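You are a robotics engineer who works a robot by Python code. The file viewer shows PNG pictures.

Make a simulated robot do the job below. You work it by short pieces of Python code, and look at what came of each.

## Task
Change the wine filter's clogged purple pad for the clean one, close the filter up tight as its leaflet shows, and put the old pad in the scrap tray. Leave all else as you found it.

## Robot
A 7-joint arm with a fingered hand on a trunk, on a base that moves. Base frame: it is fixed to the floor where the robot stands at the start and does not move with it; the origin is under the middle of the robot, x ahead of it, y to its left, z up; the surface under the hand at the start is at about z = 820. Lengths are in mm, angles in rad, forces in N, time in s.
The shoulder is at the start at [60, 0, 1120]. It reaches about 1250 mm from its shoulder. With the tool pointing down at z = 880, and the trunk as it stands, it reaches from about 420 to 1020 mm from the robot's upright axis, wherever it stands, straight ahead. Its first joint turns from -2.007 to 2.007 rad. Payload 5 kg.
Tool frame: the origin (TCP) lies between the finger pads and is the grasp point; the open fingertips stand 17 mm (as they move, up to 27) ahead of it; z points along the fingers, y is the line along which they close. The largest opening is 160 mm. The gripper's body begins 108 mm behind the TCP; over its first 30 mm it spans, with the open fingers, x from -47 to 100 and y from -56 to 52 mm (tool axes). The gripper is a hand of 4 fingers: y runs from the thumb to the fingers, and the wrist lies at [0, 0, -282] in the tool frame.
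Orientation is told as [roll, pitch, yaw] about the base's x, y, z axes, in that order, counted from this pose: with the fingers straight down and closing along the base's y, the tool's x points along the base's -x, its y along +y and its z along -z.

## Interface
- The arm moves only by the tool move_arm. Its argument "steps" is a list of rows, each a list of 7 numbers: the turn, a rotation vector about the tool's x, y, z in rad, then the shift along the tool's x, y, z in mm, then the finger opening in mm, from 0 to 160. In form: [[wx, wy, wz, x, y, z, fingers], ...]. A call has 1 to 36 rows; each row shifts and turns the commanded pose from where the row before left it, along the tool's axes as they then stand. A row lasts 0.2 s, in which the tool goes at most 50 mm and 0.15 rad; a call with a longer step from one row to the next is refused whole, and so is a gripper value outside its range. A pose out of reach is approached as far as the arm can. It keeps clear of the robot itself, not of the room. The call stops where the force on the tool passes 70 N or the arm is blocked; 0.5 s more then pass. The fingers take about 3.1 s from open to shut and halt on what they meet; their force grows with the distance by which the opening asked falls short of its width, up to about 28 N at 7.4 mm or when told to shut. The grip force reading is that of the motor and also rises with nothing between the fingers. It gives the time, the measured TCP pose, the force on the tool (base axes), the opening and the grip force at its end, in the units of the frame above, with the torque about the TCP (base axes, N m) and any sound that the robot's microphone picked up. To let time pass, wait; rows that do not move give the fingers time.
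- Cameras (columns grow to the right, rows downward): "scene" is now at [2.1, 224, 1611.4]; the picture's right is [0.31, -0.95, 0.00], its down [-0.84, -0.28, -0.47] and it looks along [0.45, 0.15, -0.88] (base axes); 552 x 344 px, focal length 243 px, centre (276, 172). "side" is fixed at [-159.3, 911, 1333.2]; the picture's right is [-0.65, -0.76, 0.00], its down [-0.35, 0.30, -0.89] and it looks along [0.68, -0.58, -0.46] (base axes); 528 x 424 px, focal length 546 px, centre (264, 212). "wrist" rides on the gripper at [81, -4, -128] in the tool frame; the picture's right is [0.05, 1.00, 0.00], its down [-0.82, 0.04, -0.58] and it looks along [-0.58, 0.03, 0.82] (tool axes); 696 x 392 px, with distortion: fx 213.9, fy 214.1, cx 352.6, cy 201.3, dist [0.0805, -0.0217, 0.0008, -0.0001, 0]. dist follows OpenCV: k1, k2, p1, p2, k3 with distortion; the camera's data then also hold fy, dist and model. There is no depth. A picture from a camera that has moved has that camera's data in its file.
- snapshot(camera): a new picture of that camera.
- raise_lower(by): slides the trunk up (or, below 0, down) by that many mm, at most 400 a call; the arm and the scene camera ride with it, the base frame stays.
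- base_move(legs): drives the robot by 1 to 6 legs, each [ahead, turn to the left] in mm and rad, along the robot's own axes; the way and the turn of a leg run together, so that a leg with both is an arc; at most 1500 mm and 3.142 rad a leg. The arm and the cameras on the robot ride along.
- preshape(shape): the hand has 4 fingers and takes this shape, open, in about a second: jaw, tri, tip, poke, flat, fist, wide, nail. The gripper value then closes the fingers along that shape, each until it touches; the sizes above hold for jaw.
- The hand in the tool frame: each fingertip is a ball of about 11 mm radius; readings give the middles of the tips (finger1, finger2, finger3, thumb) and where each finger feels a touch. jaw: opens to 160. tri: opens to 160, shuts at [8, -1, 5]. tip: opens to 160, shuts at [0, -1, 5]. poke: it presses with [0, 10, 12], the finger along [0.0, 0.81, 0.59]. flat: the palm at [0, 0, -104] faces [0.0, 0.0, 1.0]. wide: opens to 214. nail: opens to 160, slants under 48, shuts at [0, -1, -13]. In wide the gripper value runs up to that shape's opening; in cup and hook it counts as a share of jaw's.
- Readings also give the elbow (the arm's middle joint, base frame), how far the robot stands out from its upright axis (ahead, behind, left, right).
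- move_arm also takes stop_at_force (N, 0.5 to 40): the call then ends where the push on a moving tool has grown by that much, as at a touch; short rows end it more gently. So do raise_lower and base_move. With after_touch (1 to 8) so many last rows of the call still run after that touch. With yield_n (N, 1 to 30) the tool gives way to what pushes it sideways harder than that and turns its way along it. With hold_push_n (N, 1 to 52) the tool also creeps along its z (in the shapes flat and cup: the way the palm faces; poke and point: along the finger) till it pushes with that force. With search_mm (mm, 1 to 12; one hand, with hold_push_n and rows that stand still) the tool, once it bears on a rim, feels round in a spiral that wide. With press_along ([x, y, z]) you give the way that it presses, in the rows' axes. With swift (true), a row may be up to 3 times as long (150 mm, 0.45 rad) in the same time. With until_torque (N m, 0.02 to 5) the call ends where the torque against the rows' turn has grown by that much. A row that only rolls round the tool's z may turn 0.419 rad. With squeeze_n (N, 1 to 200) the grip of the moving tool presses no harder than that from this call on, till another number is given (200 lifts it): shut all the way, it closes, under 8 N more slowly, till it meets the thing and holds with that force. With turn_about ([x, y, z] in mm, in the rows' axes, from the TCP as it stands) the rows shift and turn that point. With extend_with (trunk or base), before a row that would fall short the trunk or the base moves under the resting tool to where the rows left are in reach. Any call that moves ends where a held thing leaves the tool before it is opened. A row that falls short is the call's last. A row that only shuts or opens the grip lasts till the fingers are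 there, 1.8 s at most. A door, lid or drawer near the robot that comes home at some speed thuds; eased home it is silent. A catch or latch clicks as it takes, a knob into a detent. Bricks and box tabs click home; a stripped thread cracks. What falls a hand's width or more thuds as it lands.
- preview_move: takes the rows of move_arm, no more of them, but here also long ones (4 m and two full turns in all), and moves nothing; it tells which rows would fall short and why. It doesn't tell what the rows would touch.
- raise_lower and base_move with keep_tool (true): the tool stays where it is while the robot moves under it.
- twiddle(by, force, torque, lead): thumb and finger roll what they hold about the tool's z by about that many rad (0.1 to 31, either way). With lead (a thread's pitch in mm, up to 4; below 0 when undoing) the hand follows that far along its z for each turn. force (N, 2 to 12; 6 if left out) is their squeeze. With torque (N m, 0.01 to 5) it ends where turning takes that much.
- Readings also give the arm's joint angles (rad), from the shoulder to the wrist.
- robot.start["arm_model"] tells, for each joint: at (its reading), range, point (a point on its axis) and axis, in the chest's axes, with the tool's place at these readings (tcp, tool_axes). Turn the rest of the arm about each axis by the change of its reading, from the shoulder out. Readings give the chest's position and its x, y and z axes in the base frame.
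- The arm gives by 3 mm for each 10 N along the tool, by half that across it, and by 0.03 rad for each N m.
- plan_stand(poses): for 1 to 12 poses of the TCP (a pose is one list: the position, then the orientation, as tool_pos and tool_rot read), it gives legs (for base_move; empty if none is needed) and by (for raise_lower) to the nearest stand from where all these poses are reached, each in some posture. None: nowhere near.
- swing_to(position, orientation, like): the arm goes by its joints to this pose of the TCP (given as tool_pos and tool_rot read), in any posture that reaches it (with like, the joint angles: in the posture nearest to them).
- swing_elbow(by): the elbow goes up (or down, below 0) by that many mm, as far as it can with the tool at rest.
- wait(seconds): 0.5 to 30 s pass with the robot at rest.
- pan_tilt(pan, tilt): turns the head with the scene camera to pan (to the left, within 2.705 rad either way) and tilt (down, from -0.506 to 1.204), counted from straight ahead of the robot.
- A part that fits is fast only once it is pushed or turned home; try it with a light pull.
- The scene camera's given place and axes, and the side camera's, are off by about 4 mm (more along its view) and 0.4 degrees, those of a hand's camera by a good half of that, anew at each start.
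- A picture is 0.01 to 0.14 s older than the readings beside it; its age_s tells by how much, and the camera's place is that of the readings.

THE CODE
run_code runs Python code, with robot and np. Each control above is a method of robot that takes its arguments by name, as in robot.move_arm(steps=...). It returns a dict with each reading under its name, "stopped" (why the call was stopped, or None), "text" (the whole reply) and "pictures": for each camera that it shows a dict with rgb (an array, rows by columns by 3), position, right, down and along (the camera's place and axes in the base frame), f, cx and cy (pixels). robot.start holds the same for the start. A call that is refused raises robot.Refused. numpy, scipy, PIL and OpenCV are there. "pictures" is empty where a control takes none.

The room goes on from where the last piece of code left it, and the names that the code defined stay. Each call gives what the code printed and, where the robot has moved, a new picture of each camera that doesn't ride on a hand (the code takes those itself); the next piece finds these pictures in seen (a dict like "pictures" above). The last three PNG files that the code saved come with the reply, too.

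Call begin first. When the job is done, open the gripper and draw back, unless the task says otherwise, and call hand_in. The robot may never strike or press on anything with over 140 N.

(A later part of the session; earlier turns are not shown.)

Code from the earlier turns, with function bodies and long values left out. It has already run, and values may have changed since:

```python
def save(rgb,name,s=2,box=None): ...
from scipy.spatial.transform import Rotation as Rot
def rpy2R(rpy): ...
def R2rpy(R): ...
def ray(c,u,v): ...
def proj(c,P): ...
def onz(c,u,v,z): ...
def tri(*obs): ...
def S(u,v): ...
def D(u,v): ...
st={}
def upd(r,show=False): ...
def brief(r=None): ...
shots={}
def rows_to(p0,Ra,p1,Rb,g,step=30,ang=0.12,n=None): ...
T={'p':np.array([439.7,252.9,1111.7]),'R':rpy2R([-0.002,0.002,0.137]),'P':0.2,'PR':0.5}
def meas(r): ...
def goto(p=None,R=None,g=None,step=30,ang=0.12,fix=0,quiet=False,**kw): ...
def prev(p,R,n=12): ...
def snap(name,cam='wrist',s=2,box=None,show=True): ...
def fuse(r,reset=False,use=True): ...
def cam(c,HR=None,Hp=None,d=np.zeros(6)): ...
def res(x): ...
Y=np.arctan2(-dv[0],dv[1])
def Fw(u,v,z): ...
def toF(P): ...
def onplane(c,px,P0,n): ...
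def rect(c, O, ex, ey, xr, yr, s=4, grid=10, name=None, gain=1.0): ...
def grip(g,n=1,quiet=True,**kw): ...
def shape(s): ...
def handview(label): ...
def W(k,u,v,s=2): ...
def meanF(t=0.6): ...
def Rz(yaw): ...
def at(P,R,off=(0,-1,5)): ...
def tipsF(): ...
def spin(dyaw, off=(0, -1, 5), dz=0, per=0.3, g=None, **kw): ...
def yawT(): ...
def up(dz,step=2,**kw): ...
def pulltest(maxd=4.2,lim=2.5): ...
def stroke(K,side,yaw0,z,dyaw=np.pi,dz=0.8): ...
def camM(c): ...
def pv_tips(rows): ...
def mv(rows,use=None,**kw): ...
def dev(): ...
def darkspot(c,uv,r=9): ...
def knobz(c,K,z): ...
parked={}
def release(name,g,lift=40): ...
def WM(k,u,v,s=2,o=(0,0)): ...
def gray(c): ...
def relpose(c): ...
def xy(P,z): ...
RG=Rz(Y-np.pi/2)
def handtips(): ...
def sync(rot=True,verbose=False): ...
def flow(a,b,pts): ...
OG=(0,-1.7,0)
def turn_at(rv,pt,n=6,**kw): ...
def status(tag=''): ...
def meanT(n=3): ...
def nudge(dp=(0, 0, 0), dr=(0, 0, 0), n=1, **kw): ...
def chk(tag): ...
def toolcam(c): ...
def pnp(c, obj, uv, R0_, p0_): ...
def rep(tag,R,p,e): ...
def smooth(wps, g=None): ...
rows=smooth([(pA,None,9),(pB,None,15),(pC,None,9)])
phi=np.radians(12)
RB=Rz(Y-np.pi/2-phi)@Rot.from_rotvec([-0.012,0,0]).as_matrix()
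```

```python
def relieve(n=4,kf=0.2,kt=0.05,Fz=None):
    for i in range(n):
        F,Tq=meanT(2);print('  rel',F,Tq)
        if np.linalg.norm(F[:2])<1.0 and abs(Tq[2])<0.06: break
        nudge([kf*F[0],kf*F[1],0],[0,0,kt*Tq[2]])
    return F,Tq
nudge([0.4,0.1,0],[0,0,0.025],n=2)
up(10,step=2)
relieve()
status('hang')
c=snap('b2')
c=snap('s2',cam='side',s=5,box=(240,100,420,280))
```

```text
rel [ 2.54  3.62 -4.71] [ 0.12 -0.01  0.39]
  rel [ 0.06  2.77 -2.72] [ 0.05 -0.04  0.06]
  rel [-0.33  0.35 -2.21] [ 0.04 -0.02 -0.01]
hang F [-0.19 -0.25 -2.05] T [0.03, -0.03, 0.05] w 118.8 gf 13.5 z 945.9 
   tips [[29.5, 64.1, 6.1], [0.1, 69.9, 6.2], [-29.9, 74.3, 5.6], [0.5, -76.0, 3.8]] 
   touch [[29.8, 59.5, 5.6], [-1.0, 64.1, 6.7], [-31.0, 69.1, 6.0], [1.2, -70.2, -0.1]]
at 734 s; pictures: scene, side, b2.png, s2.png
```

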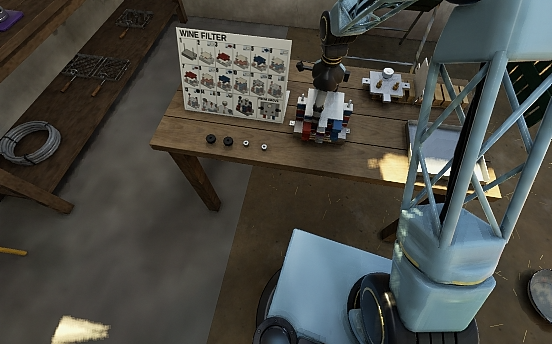

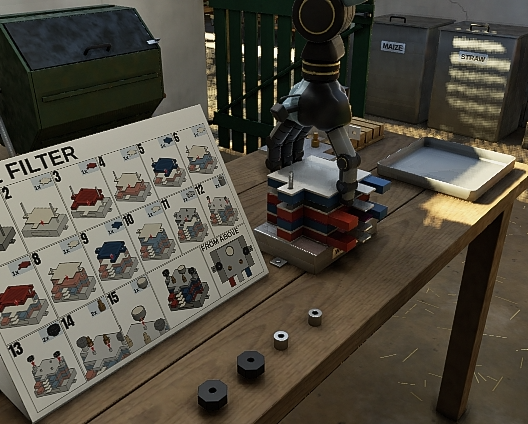

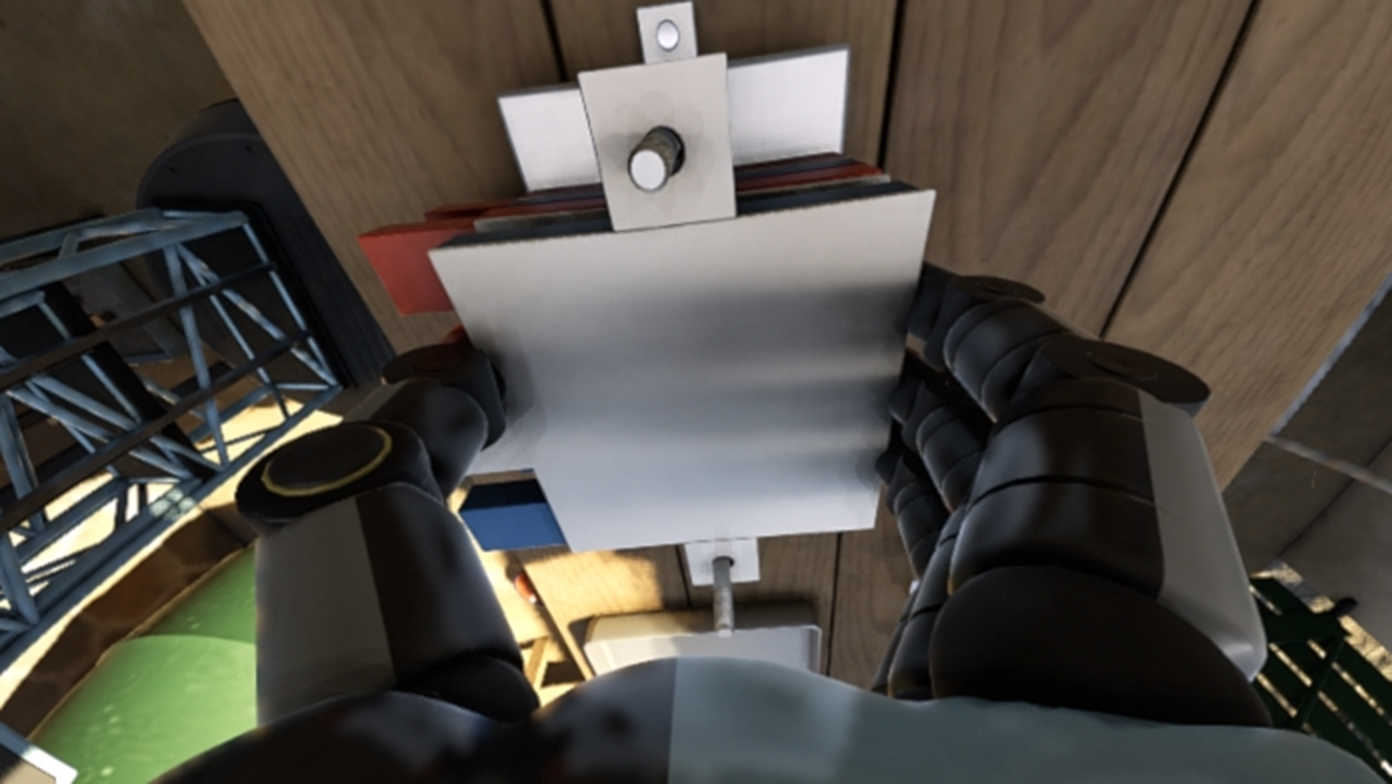

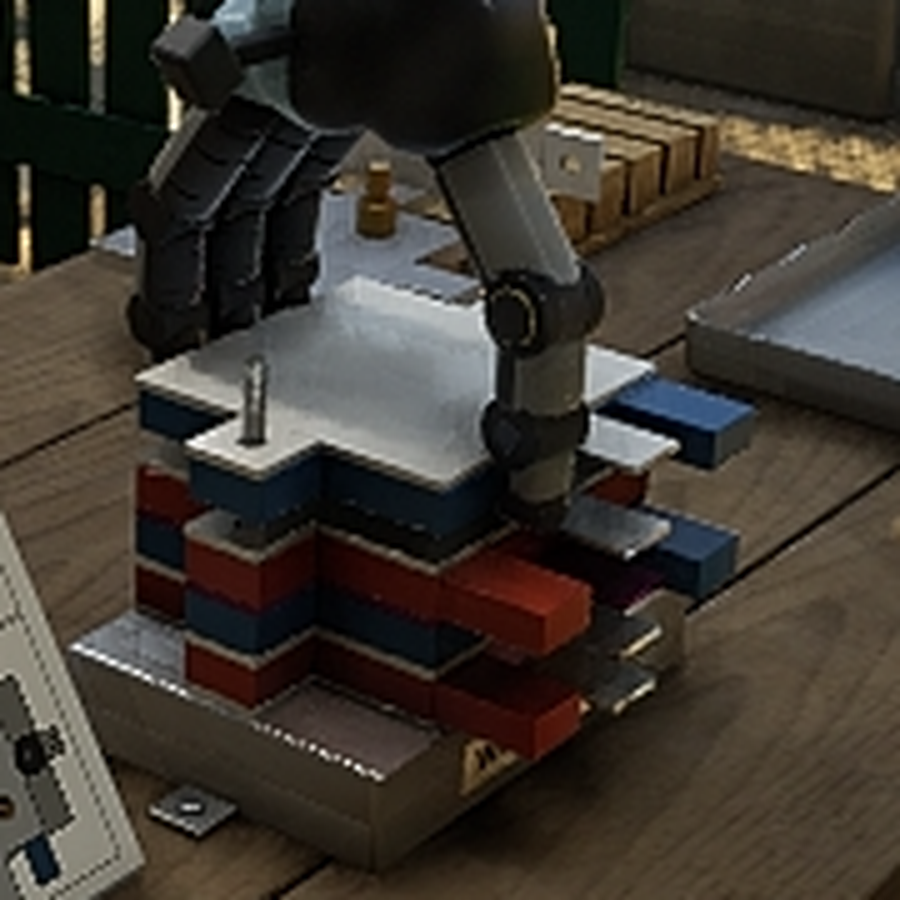

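```python
st['bluegrip']=dict(p=T['p'].copy(),R=T['R'].copy());shots['blue_on']=shots['b2']
r=up(72,step=5,stop_at_force=6);brief()
c=snap('b3',show=False)
if not r['stopped']:
    off=T['p']-Fw(0,0,T['p'][2])
    pB=Fw(215,5,T['p'][2])+off
    r=mv(smooth([(pB,None,12),(xy(pB,850),None,11)]));brief()
    r=up(-18,step=1.5,stop_at_force=4);brief();print(toF(T['p']))
    status('down')
c=snap('b4')
```

```text
t 737.7 pos [455.5, 271.3, 1016.5] rot [0.016, 0.005, -1.583] F [-0.7, -0.4, -2.7] T [0.07, -0.06, -0.04] w 118.7 gf 13.2 stop None
    touch: [[30.3, 59.3, 5.5], [-0.9, 63.7, 6.0], [-30.5, 68.5, 4.8], [0.8, -70.0, 0.3]] | joints allow a turn about the tool's z of: [3.491, -4.363]
t 742.8 pos [669.3, 308.1, 848.9] rot [0.014, 0.004, -1.583] F [-0.3, 0.7, -2.3] T [0.07, -0.02, -0.01] w 118.7 gf 12.8 stop None
    touch: [[30.5, 59.2, 6.1], [-1.1, 63.9, 5.9], [-30.3, 69.6, 4.6], [1.4, -69.6, -0.2]] | joints allow a turn about the tool's z of: [2.967, -3.84]
t 745.4 pos [666.8, 307.9, 837.5] rot [0.014, 0.005, -1.583] F [-0.3, -0.3, -1.7] T [0.01, 0.01, 0.0] w 118.7 gf 12.8 stop stopped in row 11: the force on the tool changed by as much as was asked; the commanded pose now lies on the row's line, as far along as the tool got
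    touch: [[29.0, 59.7, 8.2], [-1.0, 64.2, 6.0], [-31.1, 69.4, 4.9], [0.6, -70.0, 1.4]] | joints allow a turn about the tool's z of: [2.967, -3.84] | stopped in row 11: the force on the tool changed by as much as was asked; the commanded pose now lies on the row's line, as far along as the tool got
[217.86  18.02 837.28]
down F [ 0.13  0.15 -1.75] T [0.04, 0.01, -0.03] w 118.7 gf 12.7 z 837.8 
   tips [[29.5, 64.1, 6.1], [0.1, 69.9, 6.2], [-29.9, 74.3, 5.6], [0.5, -76.0, 3.8]] 
   touch [[28.8, 60.1, 6.4], [-0.5, 64.1, 5.6], [-30.8, 68.6, 4.8], [1.5, -70.5, 1.2]]
at 746 s; pictures: scene, side, b4.png
```

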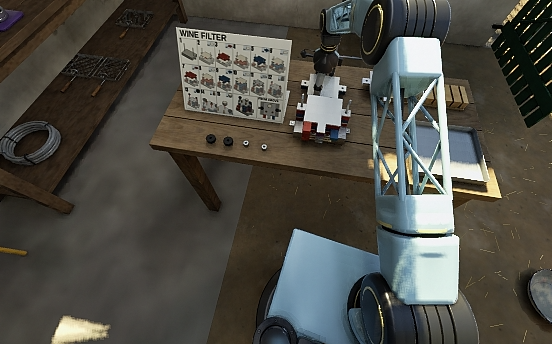

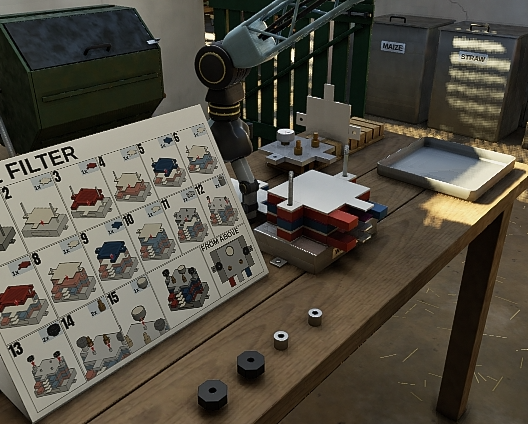

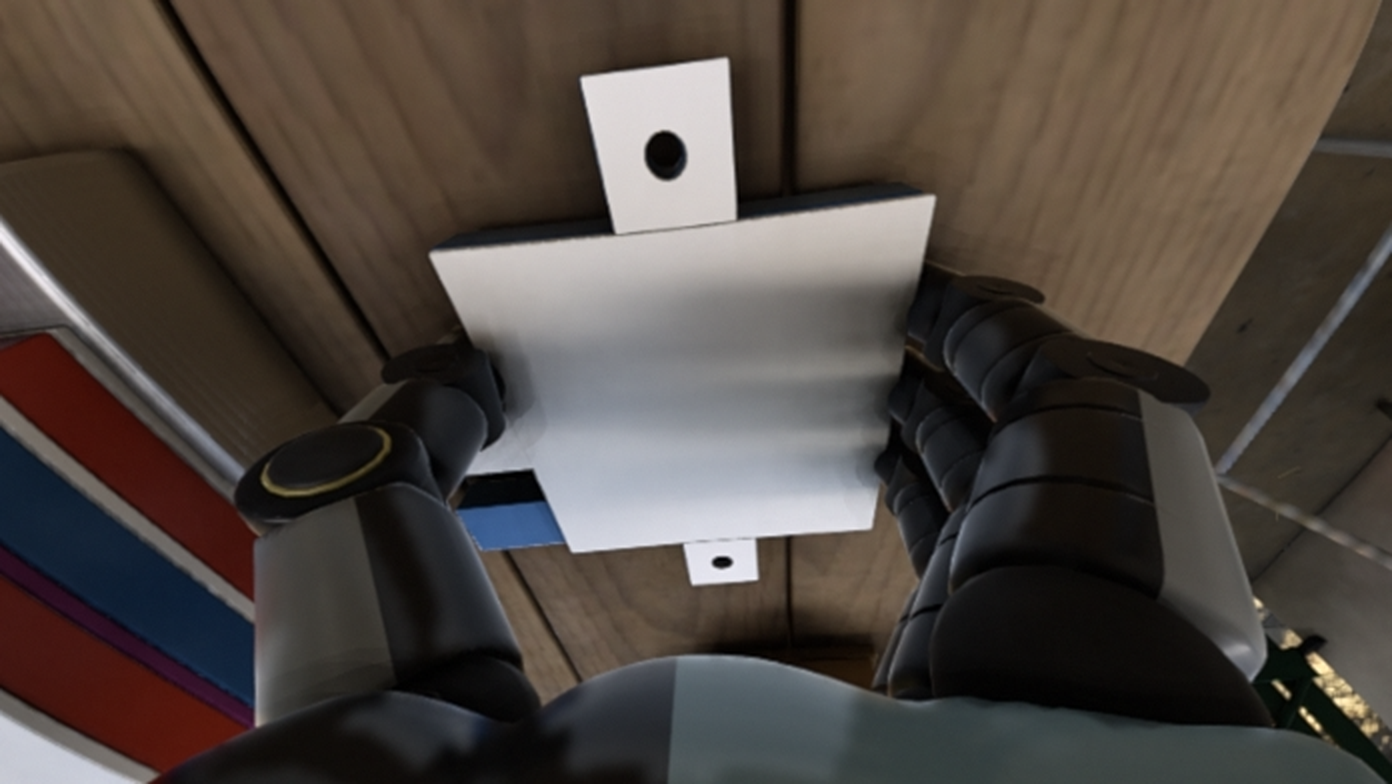

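```python
parked['blue']=dict(p=T['p'].copy(),R=T['R'].copy())
grip(115,2,squeeze_n=3);status('sq3')
grip(157,3);print(meanF())
sync();goto(T['p']+[0,0,45],step=10,quiet=True)
c=snap('b5')
```

```text
sq3 F [-0.31 -0.24 -2.28] T [0.07, -0.02, -0.01] w 118.6 gf 2.9 z 837.8 
   tips [[29.4, 65.1, 5.4], [0.1, 69.9, 6.2], [-29.9, 74.3, 5.6], [0.6, -77.0, 3.9]] 
   touch [[28.5, 59.9, 5.9], [-1.4, 62.5, 6.4], [-31.0, 68.0, 6.0], [0.6, -70.0, 0.1]]
[ 0.05 -0.04  0.07]
at 752 s; pictures: scene, side, b5.png
```

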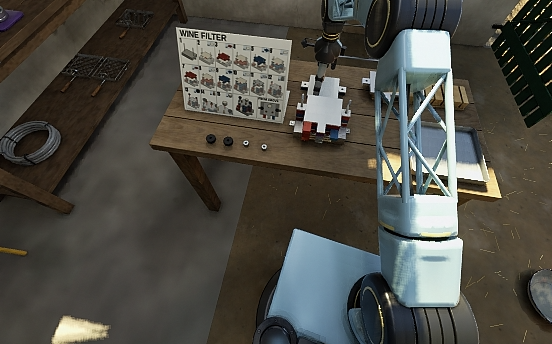

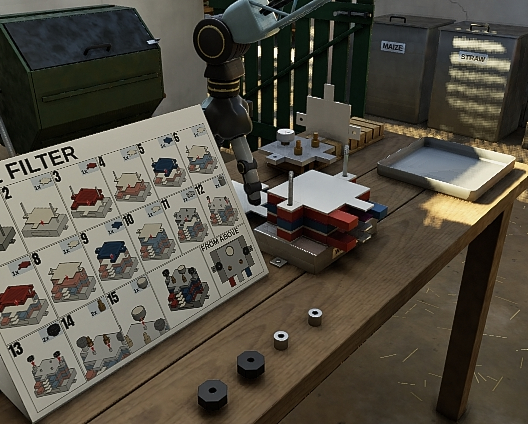

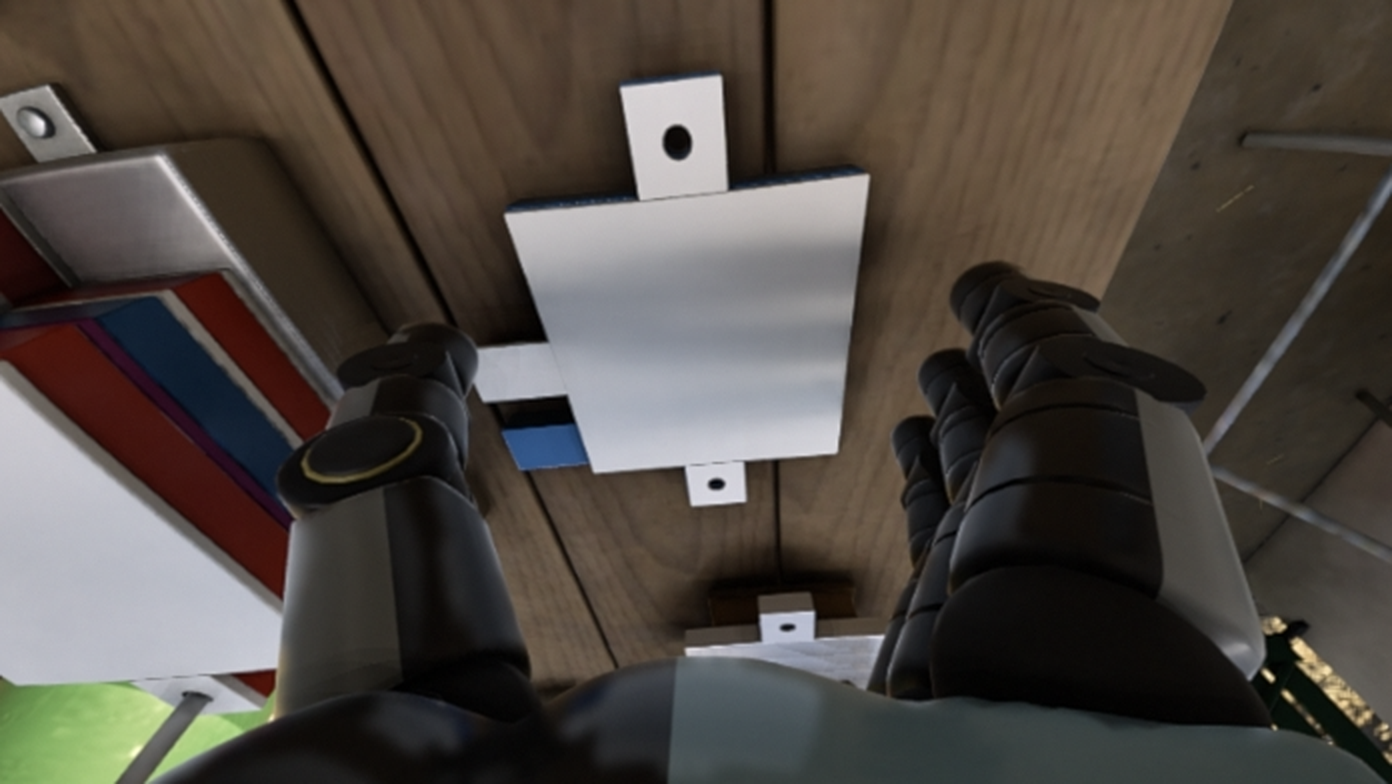

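```python
goto(xy(T['p'],1040),quiet=True)
RR=Rz(Y-np.pi/2+phi)@Rot.from_rotvec([-0.012,0,0]).as_matrix()
goto(Fw(1.5,-11.8,1040),RR,quiet=True);sync(verbose=True)
goto(Fw(1.5,-11.8,985),RR,quiet=True)
c=snap('c0')
goto(Fw(1.5,-11.8,916),RR,step=8,stop_at_force=5)
status('open')
grip(115,4,squeeze_n=14);status('shut')
c=snap('c1',show=False)
nudge([0.3,0,0],[0,0,-0.025],n=2)
up(10,step=2)
relieve()
status('hang')
c=snap('c2')
c=snap('s2',cam='side',s=5,box=(240,100,420,280))
```

```text
sync dp [-0.34  0.06 -0.21] dr [-0.63 -0.06  0.21] res 0.28
t 759.5 pos [455.3, 245.9, 915.8] rot [0.015, -0.003, -1.212] F [0.1, 0.1, 0.8] T [0.0, 0.0, 0.04] w 155.8 gf 0.0 stop None
    joints allow a turn about the tool's z of: [3.84, -3.84]
    est [456.79 245.56 916.  ] [0.012, 0.0, -1.213]
open F [-0.22  0.25 -0.21] T [0.02, 0.0, 0.0] w 155.8 gf 0.1 z 915.7 
   tips [[30.5, 89.5, 5.6], [-0.9, 89.1, 6.3], [-30.2, 88.5, 5.5], [-0.1, -91.9, 4.0]] 
   touch None
shut F [1.71 0.31 0.09] T [-0.03, -0.01, -0.24] w 125.4 gf 14.7 z 915.7 
   tips [[30.3, 78.0, 6.1], [-0.7, 72.4, 4.9], [-30.2, 67.5, 7.2], [-0.5, -78.9, 4.9]] 
   touch [[30.1, 71.6, 4.2], [0.8, 66.0, 5.9], [-28.5, 60.9, 6.5], [-1.7, -69.4, -0.2]]
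  rel [-0.09 -0.12 -2.19] [-0.03 -0.   -0.03]
hang F [-0.08  0.09 -2.09] T [-0.02, -0.02, -0.04] w 125.2 gf 13.8 z 924.9 
   tips [[30.6, 77.7, 5.9], [1.1, 71.3, 6.3], [-29.5, 68.0, 6.3], [-0.5, -78.9, 4.9]] 
   touch [[30.6, 71.8, 5.1], [1.5, 64.8, 6.6], [-29.1, 60.0, 5.6], [-1.1, -70.2, -0.4]]
at 766 s; pictures: scene, side, c0.png, c2.png, s2.png
```

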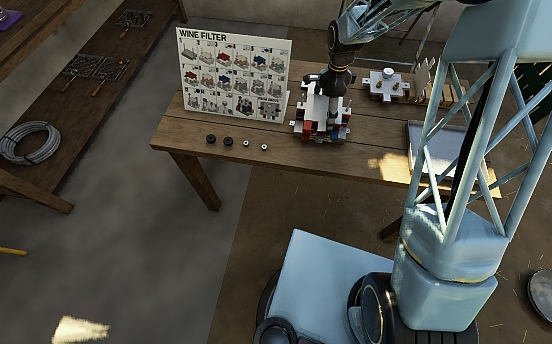

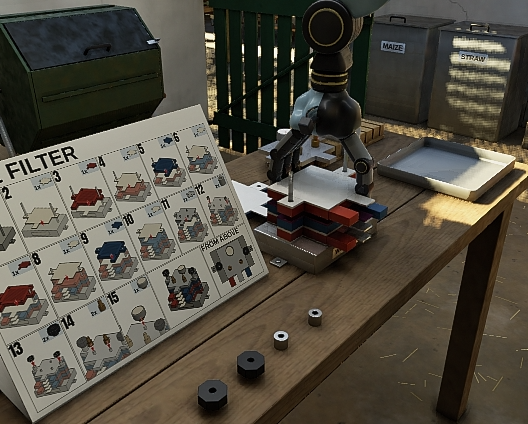

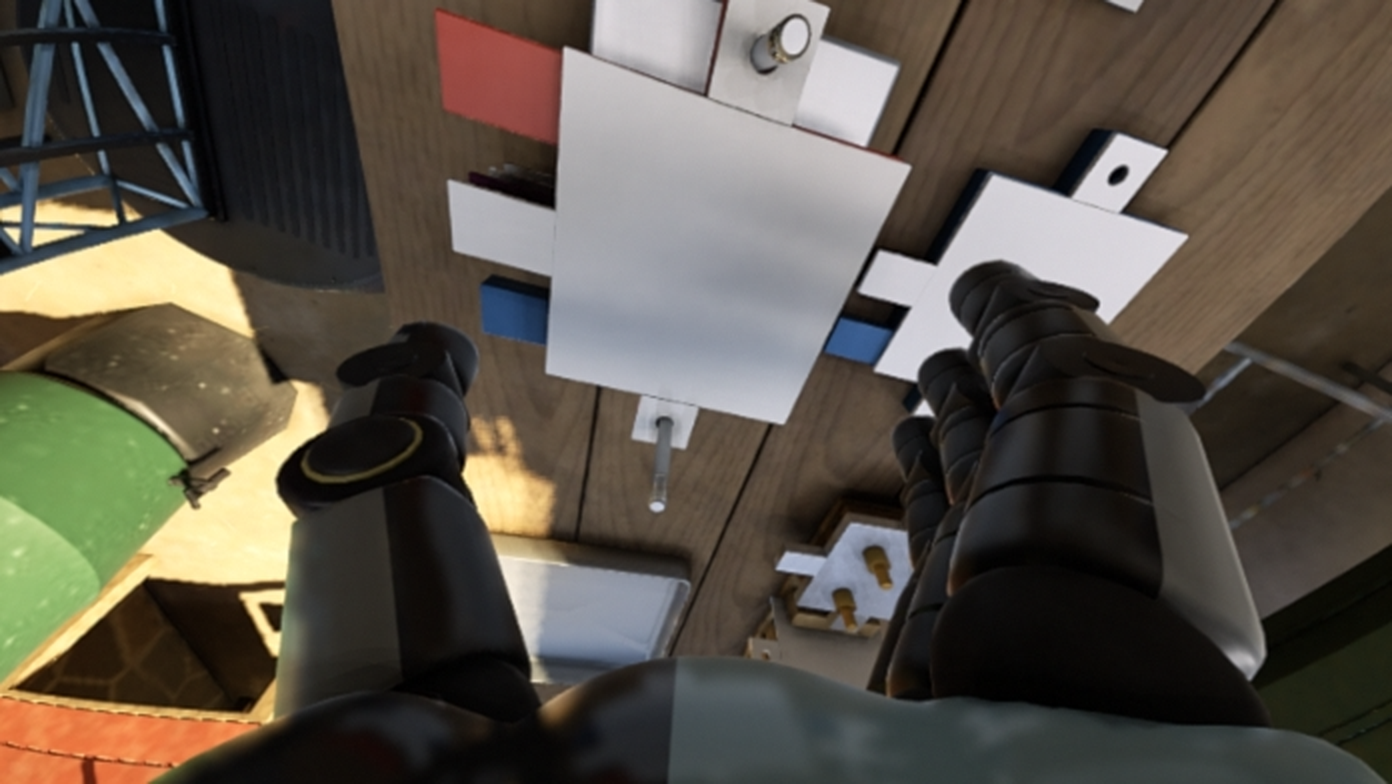

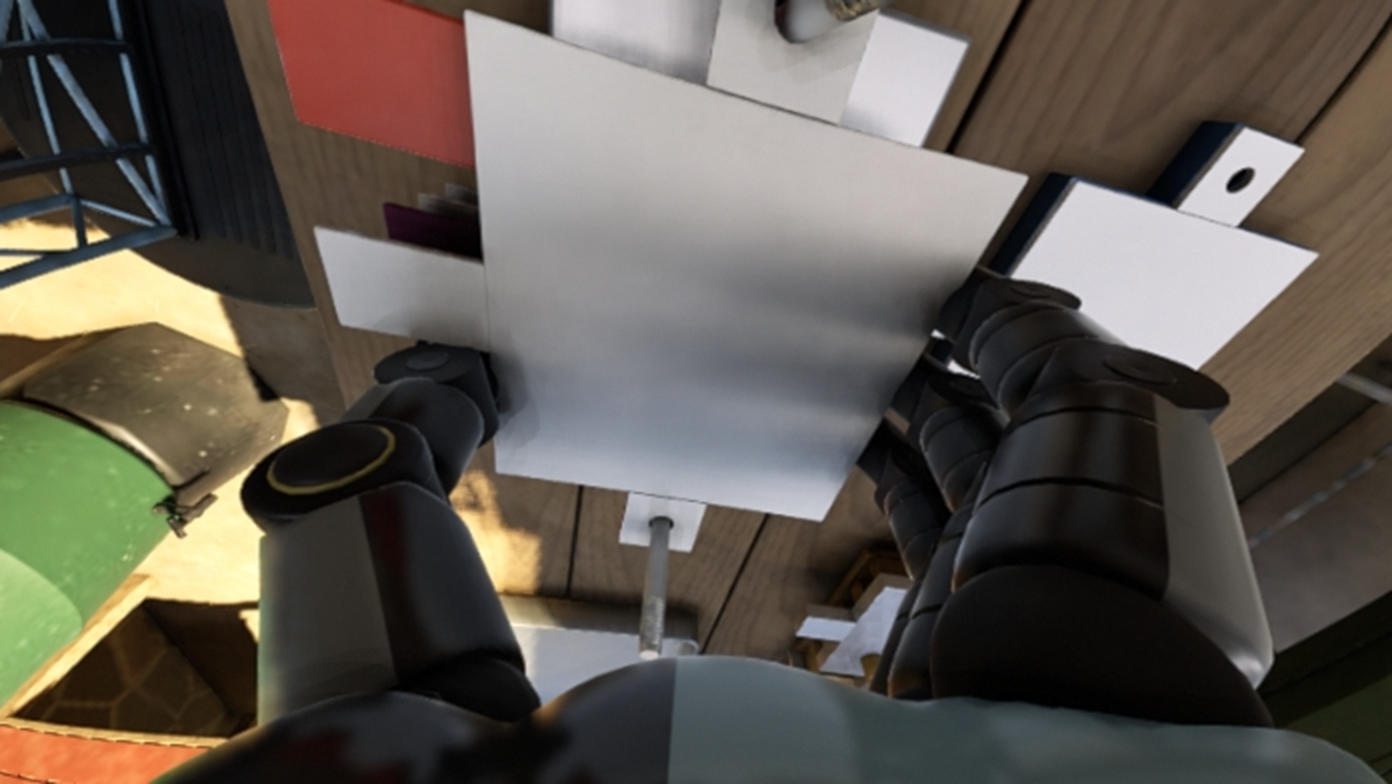

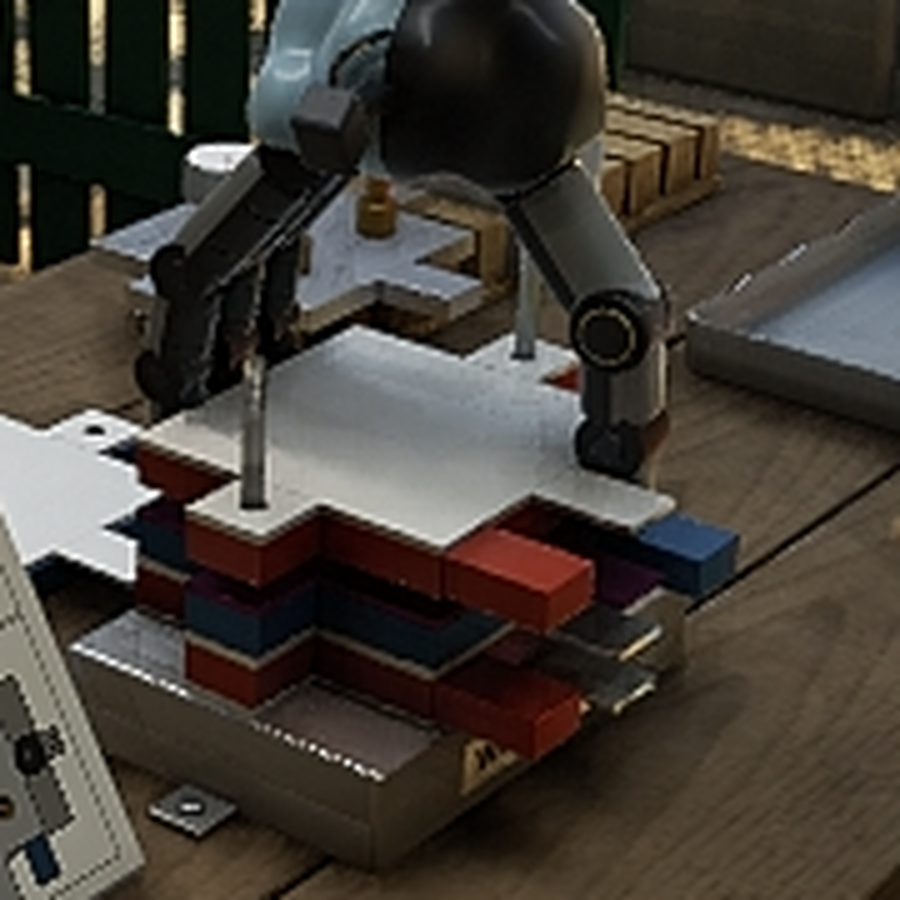

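```python
st['redgrip']=dict(p=T['p'].copy(),R=T['R'].copy());shots['red_on']=shots['c2']
r=up(92,step=5,stop_at_force=6);brief()
c=snap('c3',show=False)
if not r['stopped']:
    off=T['p']-Fw(0,0,T['p'][2])
    pB=Fw(-50,-222,T['p'][2])+off
    r=mv(smooth([(pB,None,12),(xy(pB,900),None,9)]));brief()
    c=snap('c4')
```

```text
t 770.4 pos [456.8, 245.5, 1015.9] rot [0.013, -0.004, -1.233] F [0.4, -0.1, -1.7] T [-0.04, 0.02, 0.02] w 125.2 gf 14.0 stop None
    touch: [[30.4, 71.4, 5.8], [0.4, 65.1, 6.1], [-29.1, 59.6, 6.4], [-3.4, -70.1, -0.5]] | joints allow a turn about the tool's z of: [3.84, -3.84]
t 775.1 pos [441.1, 17.2, 898.2] rot [0.011, -0.002, -1.238] F [-0.2, -0.5, -2.3] T [-0.04, 0.0, -0.04] w 125.2 gf 13.8 stop None
    touch: [[30.7, 71.5, 5.6], [1.0, 65.4, 5.7], [-28.9, 59.3, 6.2], [-1.4, -70.3, -0.3]] | joints allow a turn about the tool's z of: [4.189, -3.665]
at 775 s; pictures: scene, side, c4.png
```

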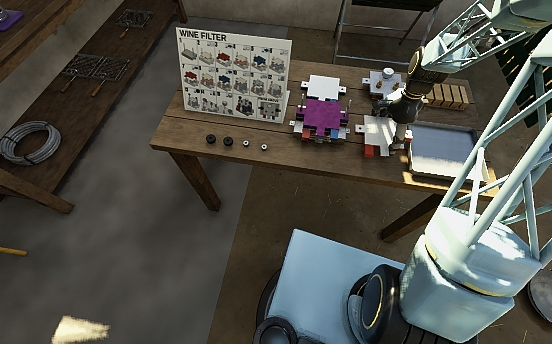

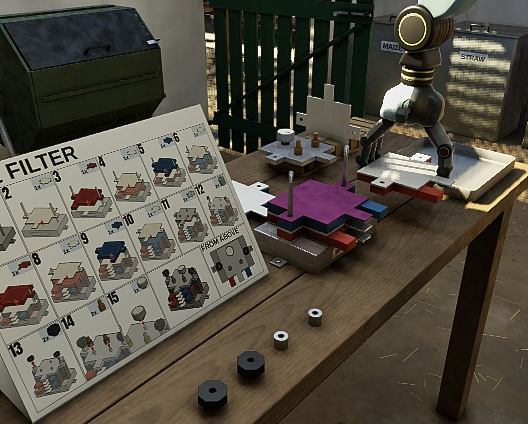

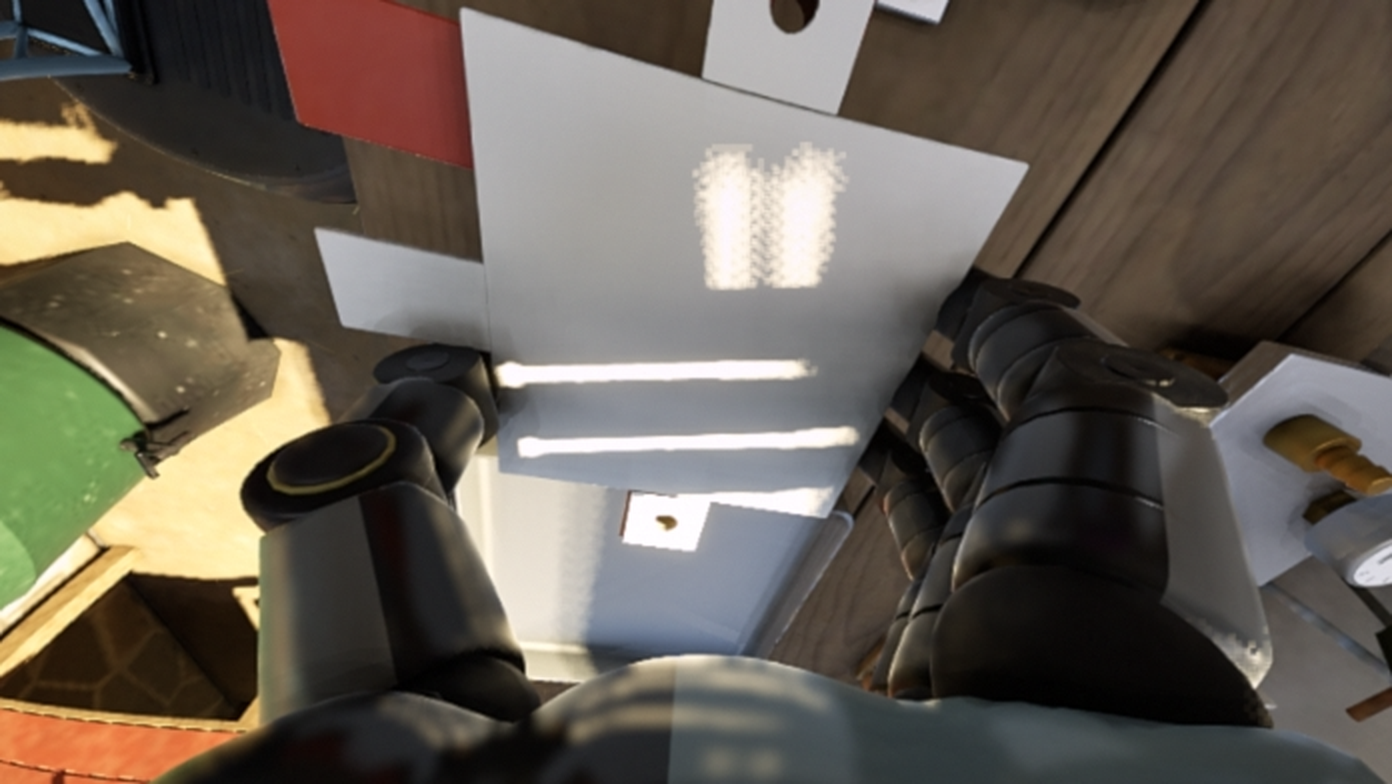

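```python
for uv in [(290,324),(420,328),(540,335),(575,440),(580,515),(275,335)]: print(toF(onz(*W('r2',*uv),845)))
for uv in [(628,40),(629,120),(290,103),(450,122)]: print(toF(onz(*W('r1',*uv),845)))
r=mv(smooth([(xy(T['p'],850),None,5)]),stop_at_force=4);brief()
if not r['stopped']:
    r=up(-18,step=1.5,stop_at_force=4);brief();print(toF(T['p']))
    status('down')
c=snap('c4')
```

```text
[-145.6  -341.66  845.  ]
[ -37.25 -338.55  845.  ]
[  67.48 -339.02  845.  ]
[  83.64 -465.42  845.  ]
[  75.42 -588.75  845.  ]
[-163.44 -353.42  845.  ]
[  21.03 -339.92  845.  ]
[  67.71 -342.24  845.  ]
[  76.05 -597.87  845.  ]
[  78.99 -482.39  845.  ]
t 777.8 pos [442.5, 18.0, 848.5] rot [0.011, -0.002, -1.238] F [-0.2, -0.4, -2.0] T [-0.01, 0.0, 0.01] w 125.2 gf 14.2 stop None
    touch: [[31.1, 70.3, 6.3], [0.4, 64.2, 5.6], [-29.6, 59.5, 6.4], [-2.0, -70.0, 0.0]] | joints allow a turn about the tool's z of: [4.189, -3.665]
t 780.4 pos [442.0, 18.4, 837.7] rot [0.011, -0.002, -1.238] F [0.1, -0.4, -2.0] T [-0.04, 0.02, 0.02] w 125.3 gf 14.1 stop stopped in row 10: the force on the tool changed by as much as was asked; the commanded pose now lies on the row's line, as far along as the tool got
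    touch: [[30.2, 71.3, 6.4], [0.5, 65.3, 5.4], [-29.0, 60.2, 6.7], [-1.2, -70.7, 0.8]] | joints allow a turn about the tool's z of: [4.189, -3.665] | stopped in row 10: the force on the tool changed by as much as was asked; the commanded pose now lies on the row's line, as far along as the tool got
[ -47.24 -234.44  837.46]
down F [-0.11  0.07 -2.1 ] T [-0.05, 0.0, 0.01] w 125.3 gf 14.2 z 837.8 
   tips [[30.6, 77.7, 5.9], [1.1, 71.3, 6.3], [-29.5, 68.3, 7.4], [-0.5, -78.9, 4.9]] 
   touch [[30.2, 70.2, 6.9], [0.7, 65.4, 5.7], [-28.4, 59.8, 7.1], [-1.2, -70.5, -0.3]]
at 781 s; pictures: scene, side, c4.png
```

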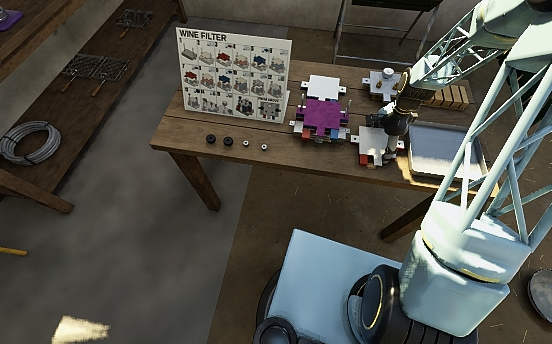

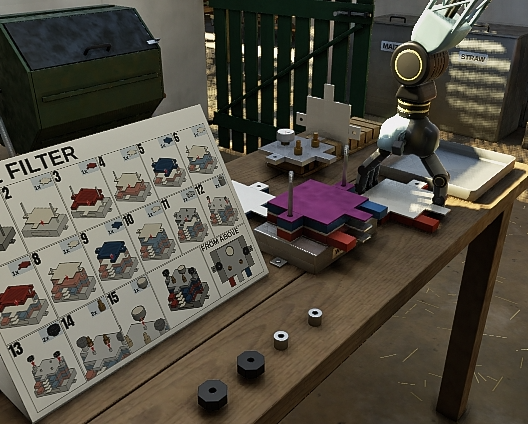

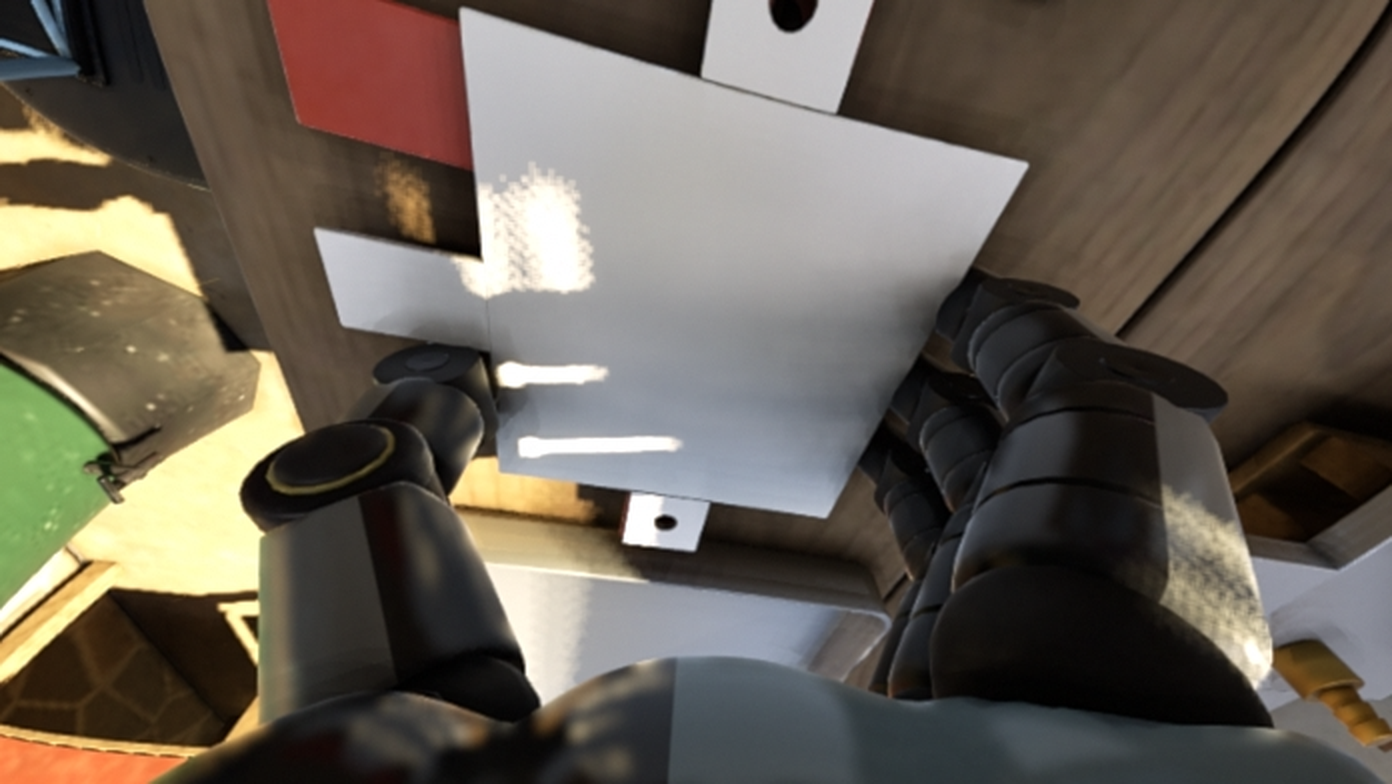

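```python
parked['red']=dict(p=T['p'].copy(),R=T['R'].copy())
grip(157,3);print(meanF())
sync();goto(T['p']+[0,0,55],step=10,quiet=True)
c=snap('c5')
goto(xy(T['p'],1030),quiet=True)
goto(Fw(0,15,1030),RG,quiet=True)
c=snap('d0')
```

```text
[ 0.06 -0.12  0.  ]
at 789 s; pictures: scene, side, c5.png, d0.png
```

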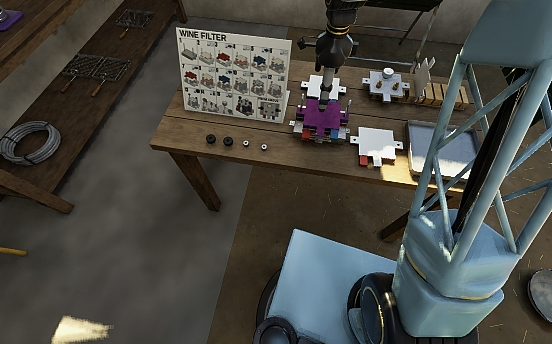

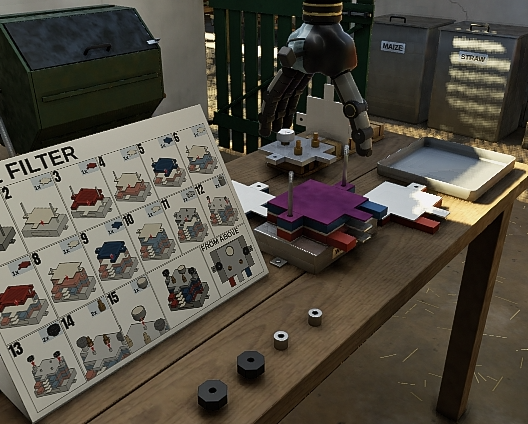

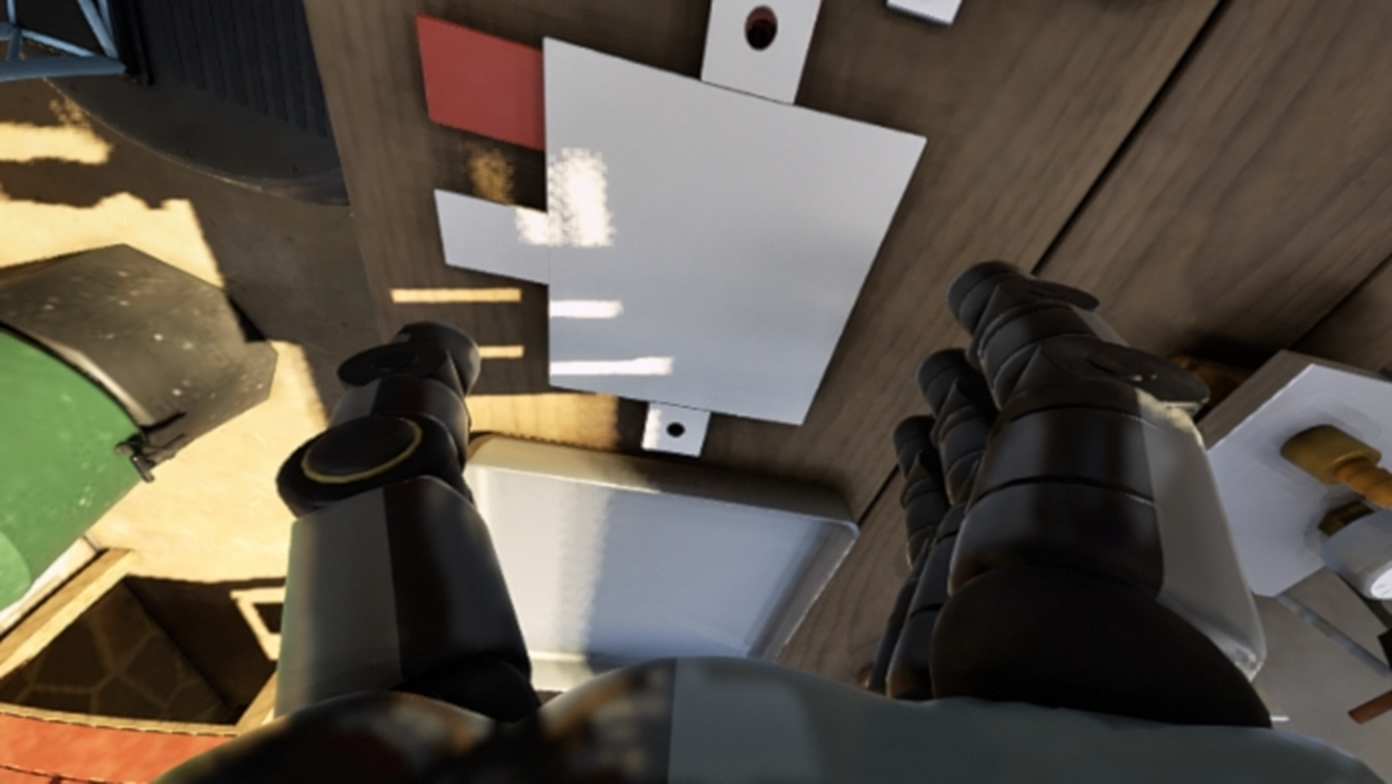

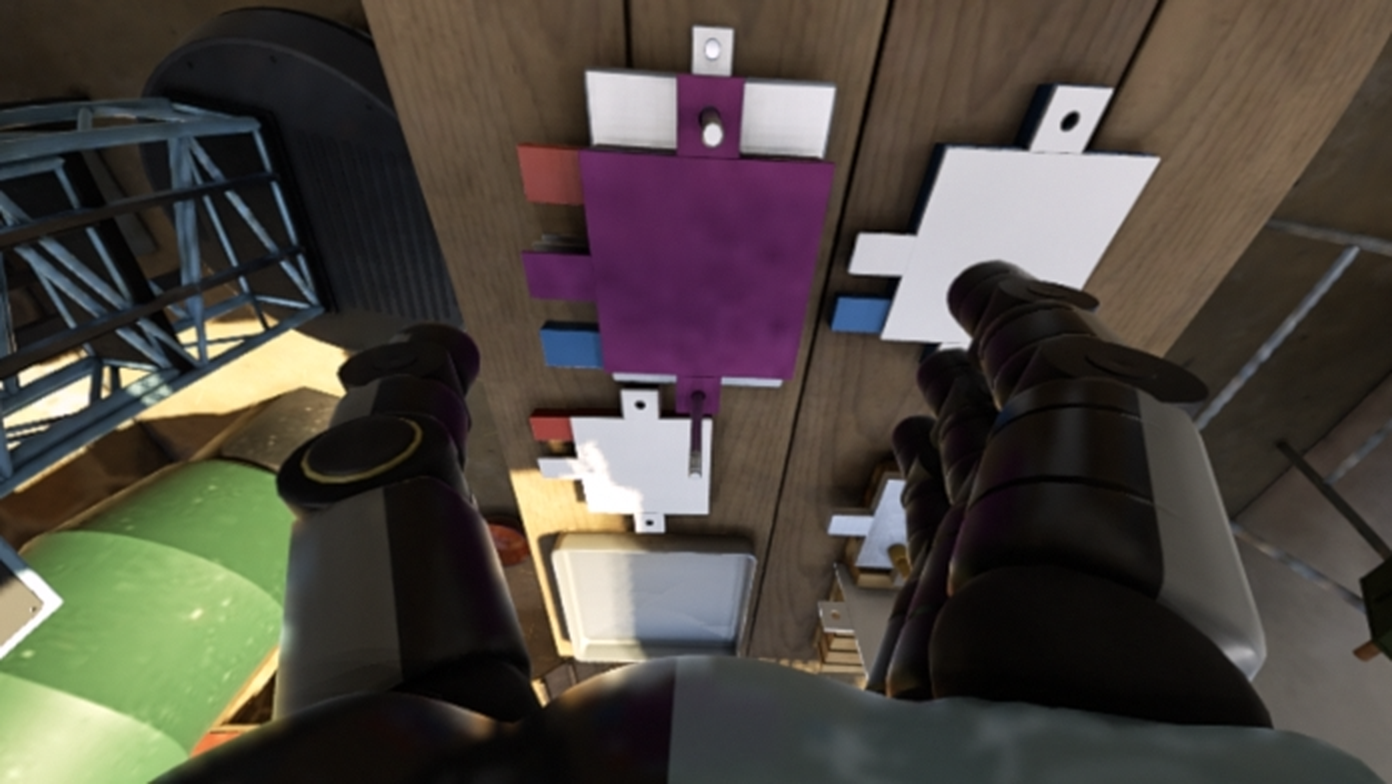

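```python
RQ=RG@Rot.from_rotvec([-0.012,0,0]).as_matrix()
grip(148,1);sync(verbose=True)
goto(at(Fw(0,28,990),RQ,OG),RQ,quiet=True)
goto(at(Fw(0,28,907.5),RQ,OG),RQ,step=8,stop_at_force=5)
status('open')
grip(122,4,squeeze_n=5);status('shut')
c=snap('d1',show=False)
up(12,step=2);status('up')
c=snap('d2')
c=snap('s2',cam='side',s=5,box=(240,120,420,300))
```

```text
sync dp [-0.06 -0.46  0.79] dr [-0.49  1.94 -0.04] res 0.29
t 795.0 pos [449.2, 284.8, 907.6] rot [0.011, -0.004, -1.422] F [-0.5, -0.5, -0.2] T [-0.03, 0.03, 0.0] w 147.4 gf 0.1 stop None
    joints allow a turn about the tool's z of: [3.491, -4.189]
    est [451.09 284.95 907.52] [0.012, 0.0, -1.422]
open F [-0.09  0.28 -0.18] T [-0.02, 0.02, 0.0] w 147.4 gf 0.0 z 908.0 
   tips [[30.0, 84.0, 5.4], [0.3, 83.8, 6.8], [-30.0, 85.9, 6.2], [0.5, -87.1, 3.9]] 
   touch None
shut F [1.19 0.28 0.22] T [0.05, 0.01, 0.0] w 127.4 gf 4.9 z 907.9 
   tips [[29.2, 72.7, 5.6], [-0.7, 73.2, 5.8], [-30.3, 73.3, 5.8], [0.1, -78.0, 5.1]] 
   touch [[29.8, 63.7, 7.1], [-0.7, 63.6, 7.2], [-29.3, 63.9, 6.4], [0.3, -68.3, 4.1]]
up F [-0.1   0.05 -0.66] T [0.0, -0.02, 0.04] w 127.4 gf 5.4 z 920.0 
   tips [[29.8, 72.1, 6.8], [0.0, 72.7, 6.6], [-30.3, 73.3, 5.8], [-0.1, -79.5, 4.9]] 
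   touch [[29.8, 63.7, 5.6], [-0.8, 63.9, 6.5], [-30.7, 63.8, 5.7], [0.5, -68.2, 4.3]]
at 800 s; pictures: scene, side, d2.png, s2.png
```

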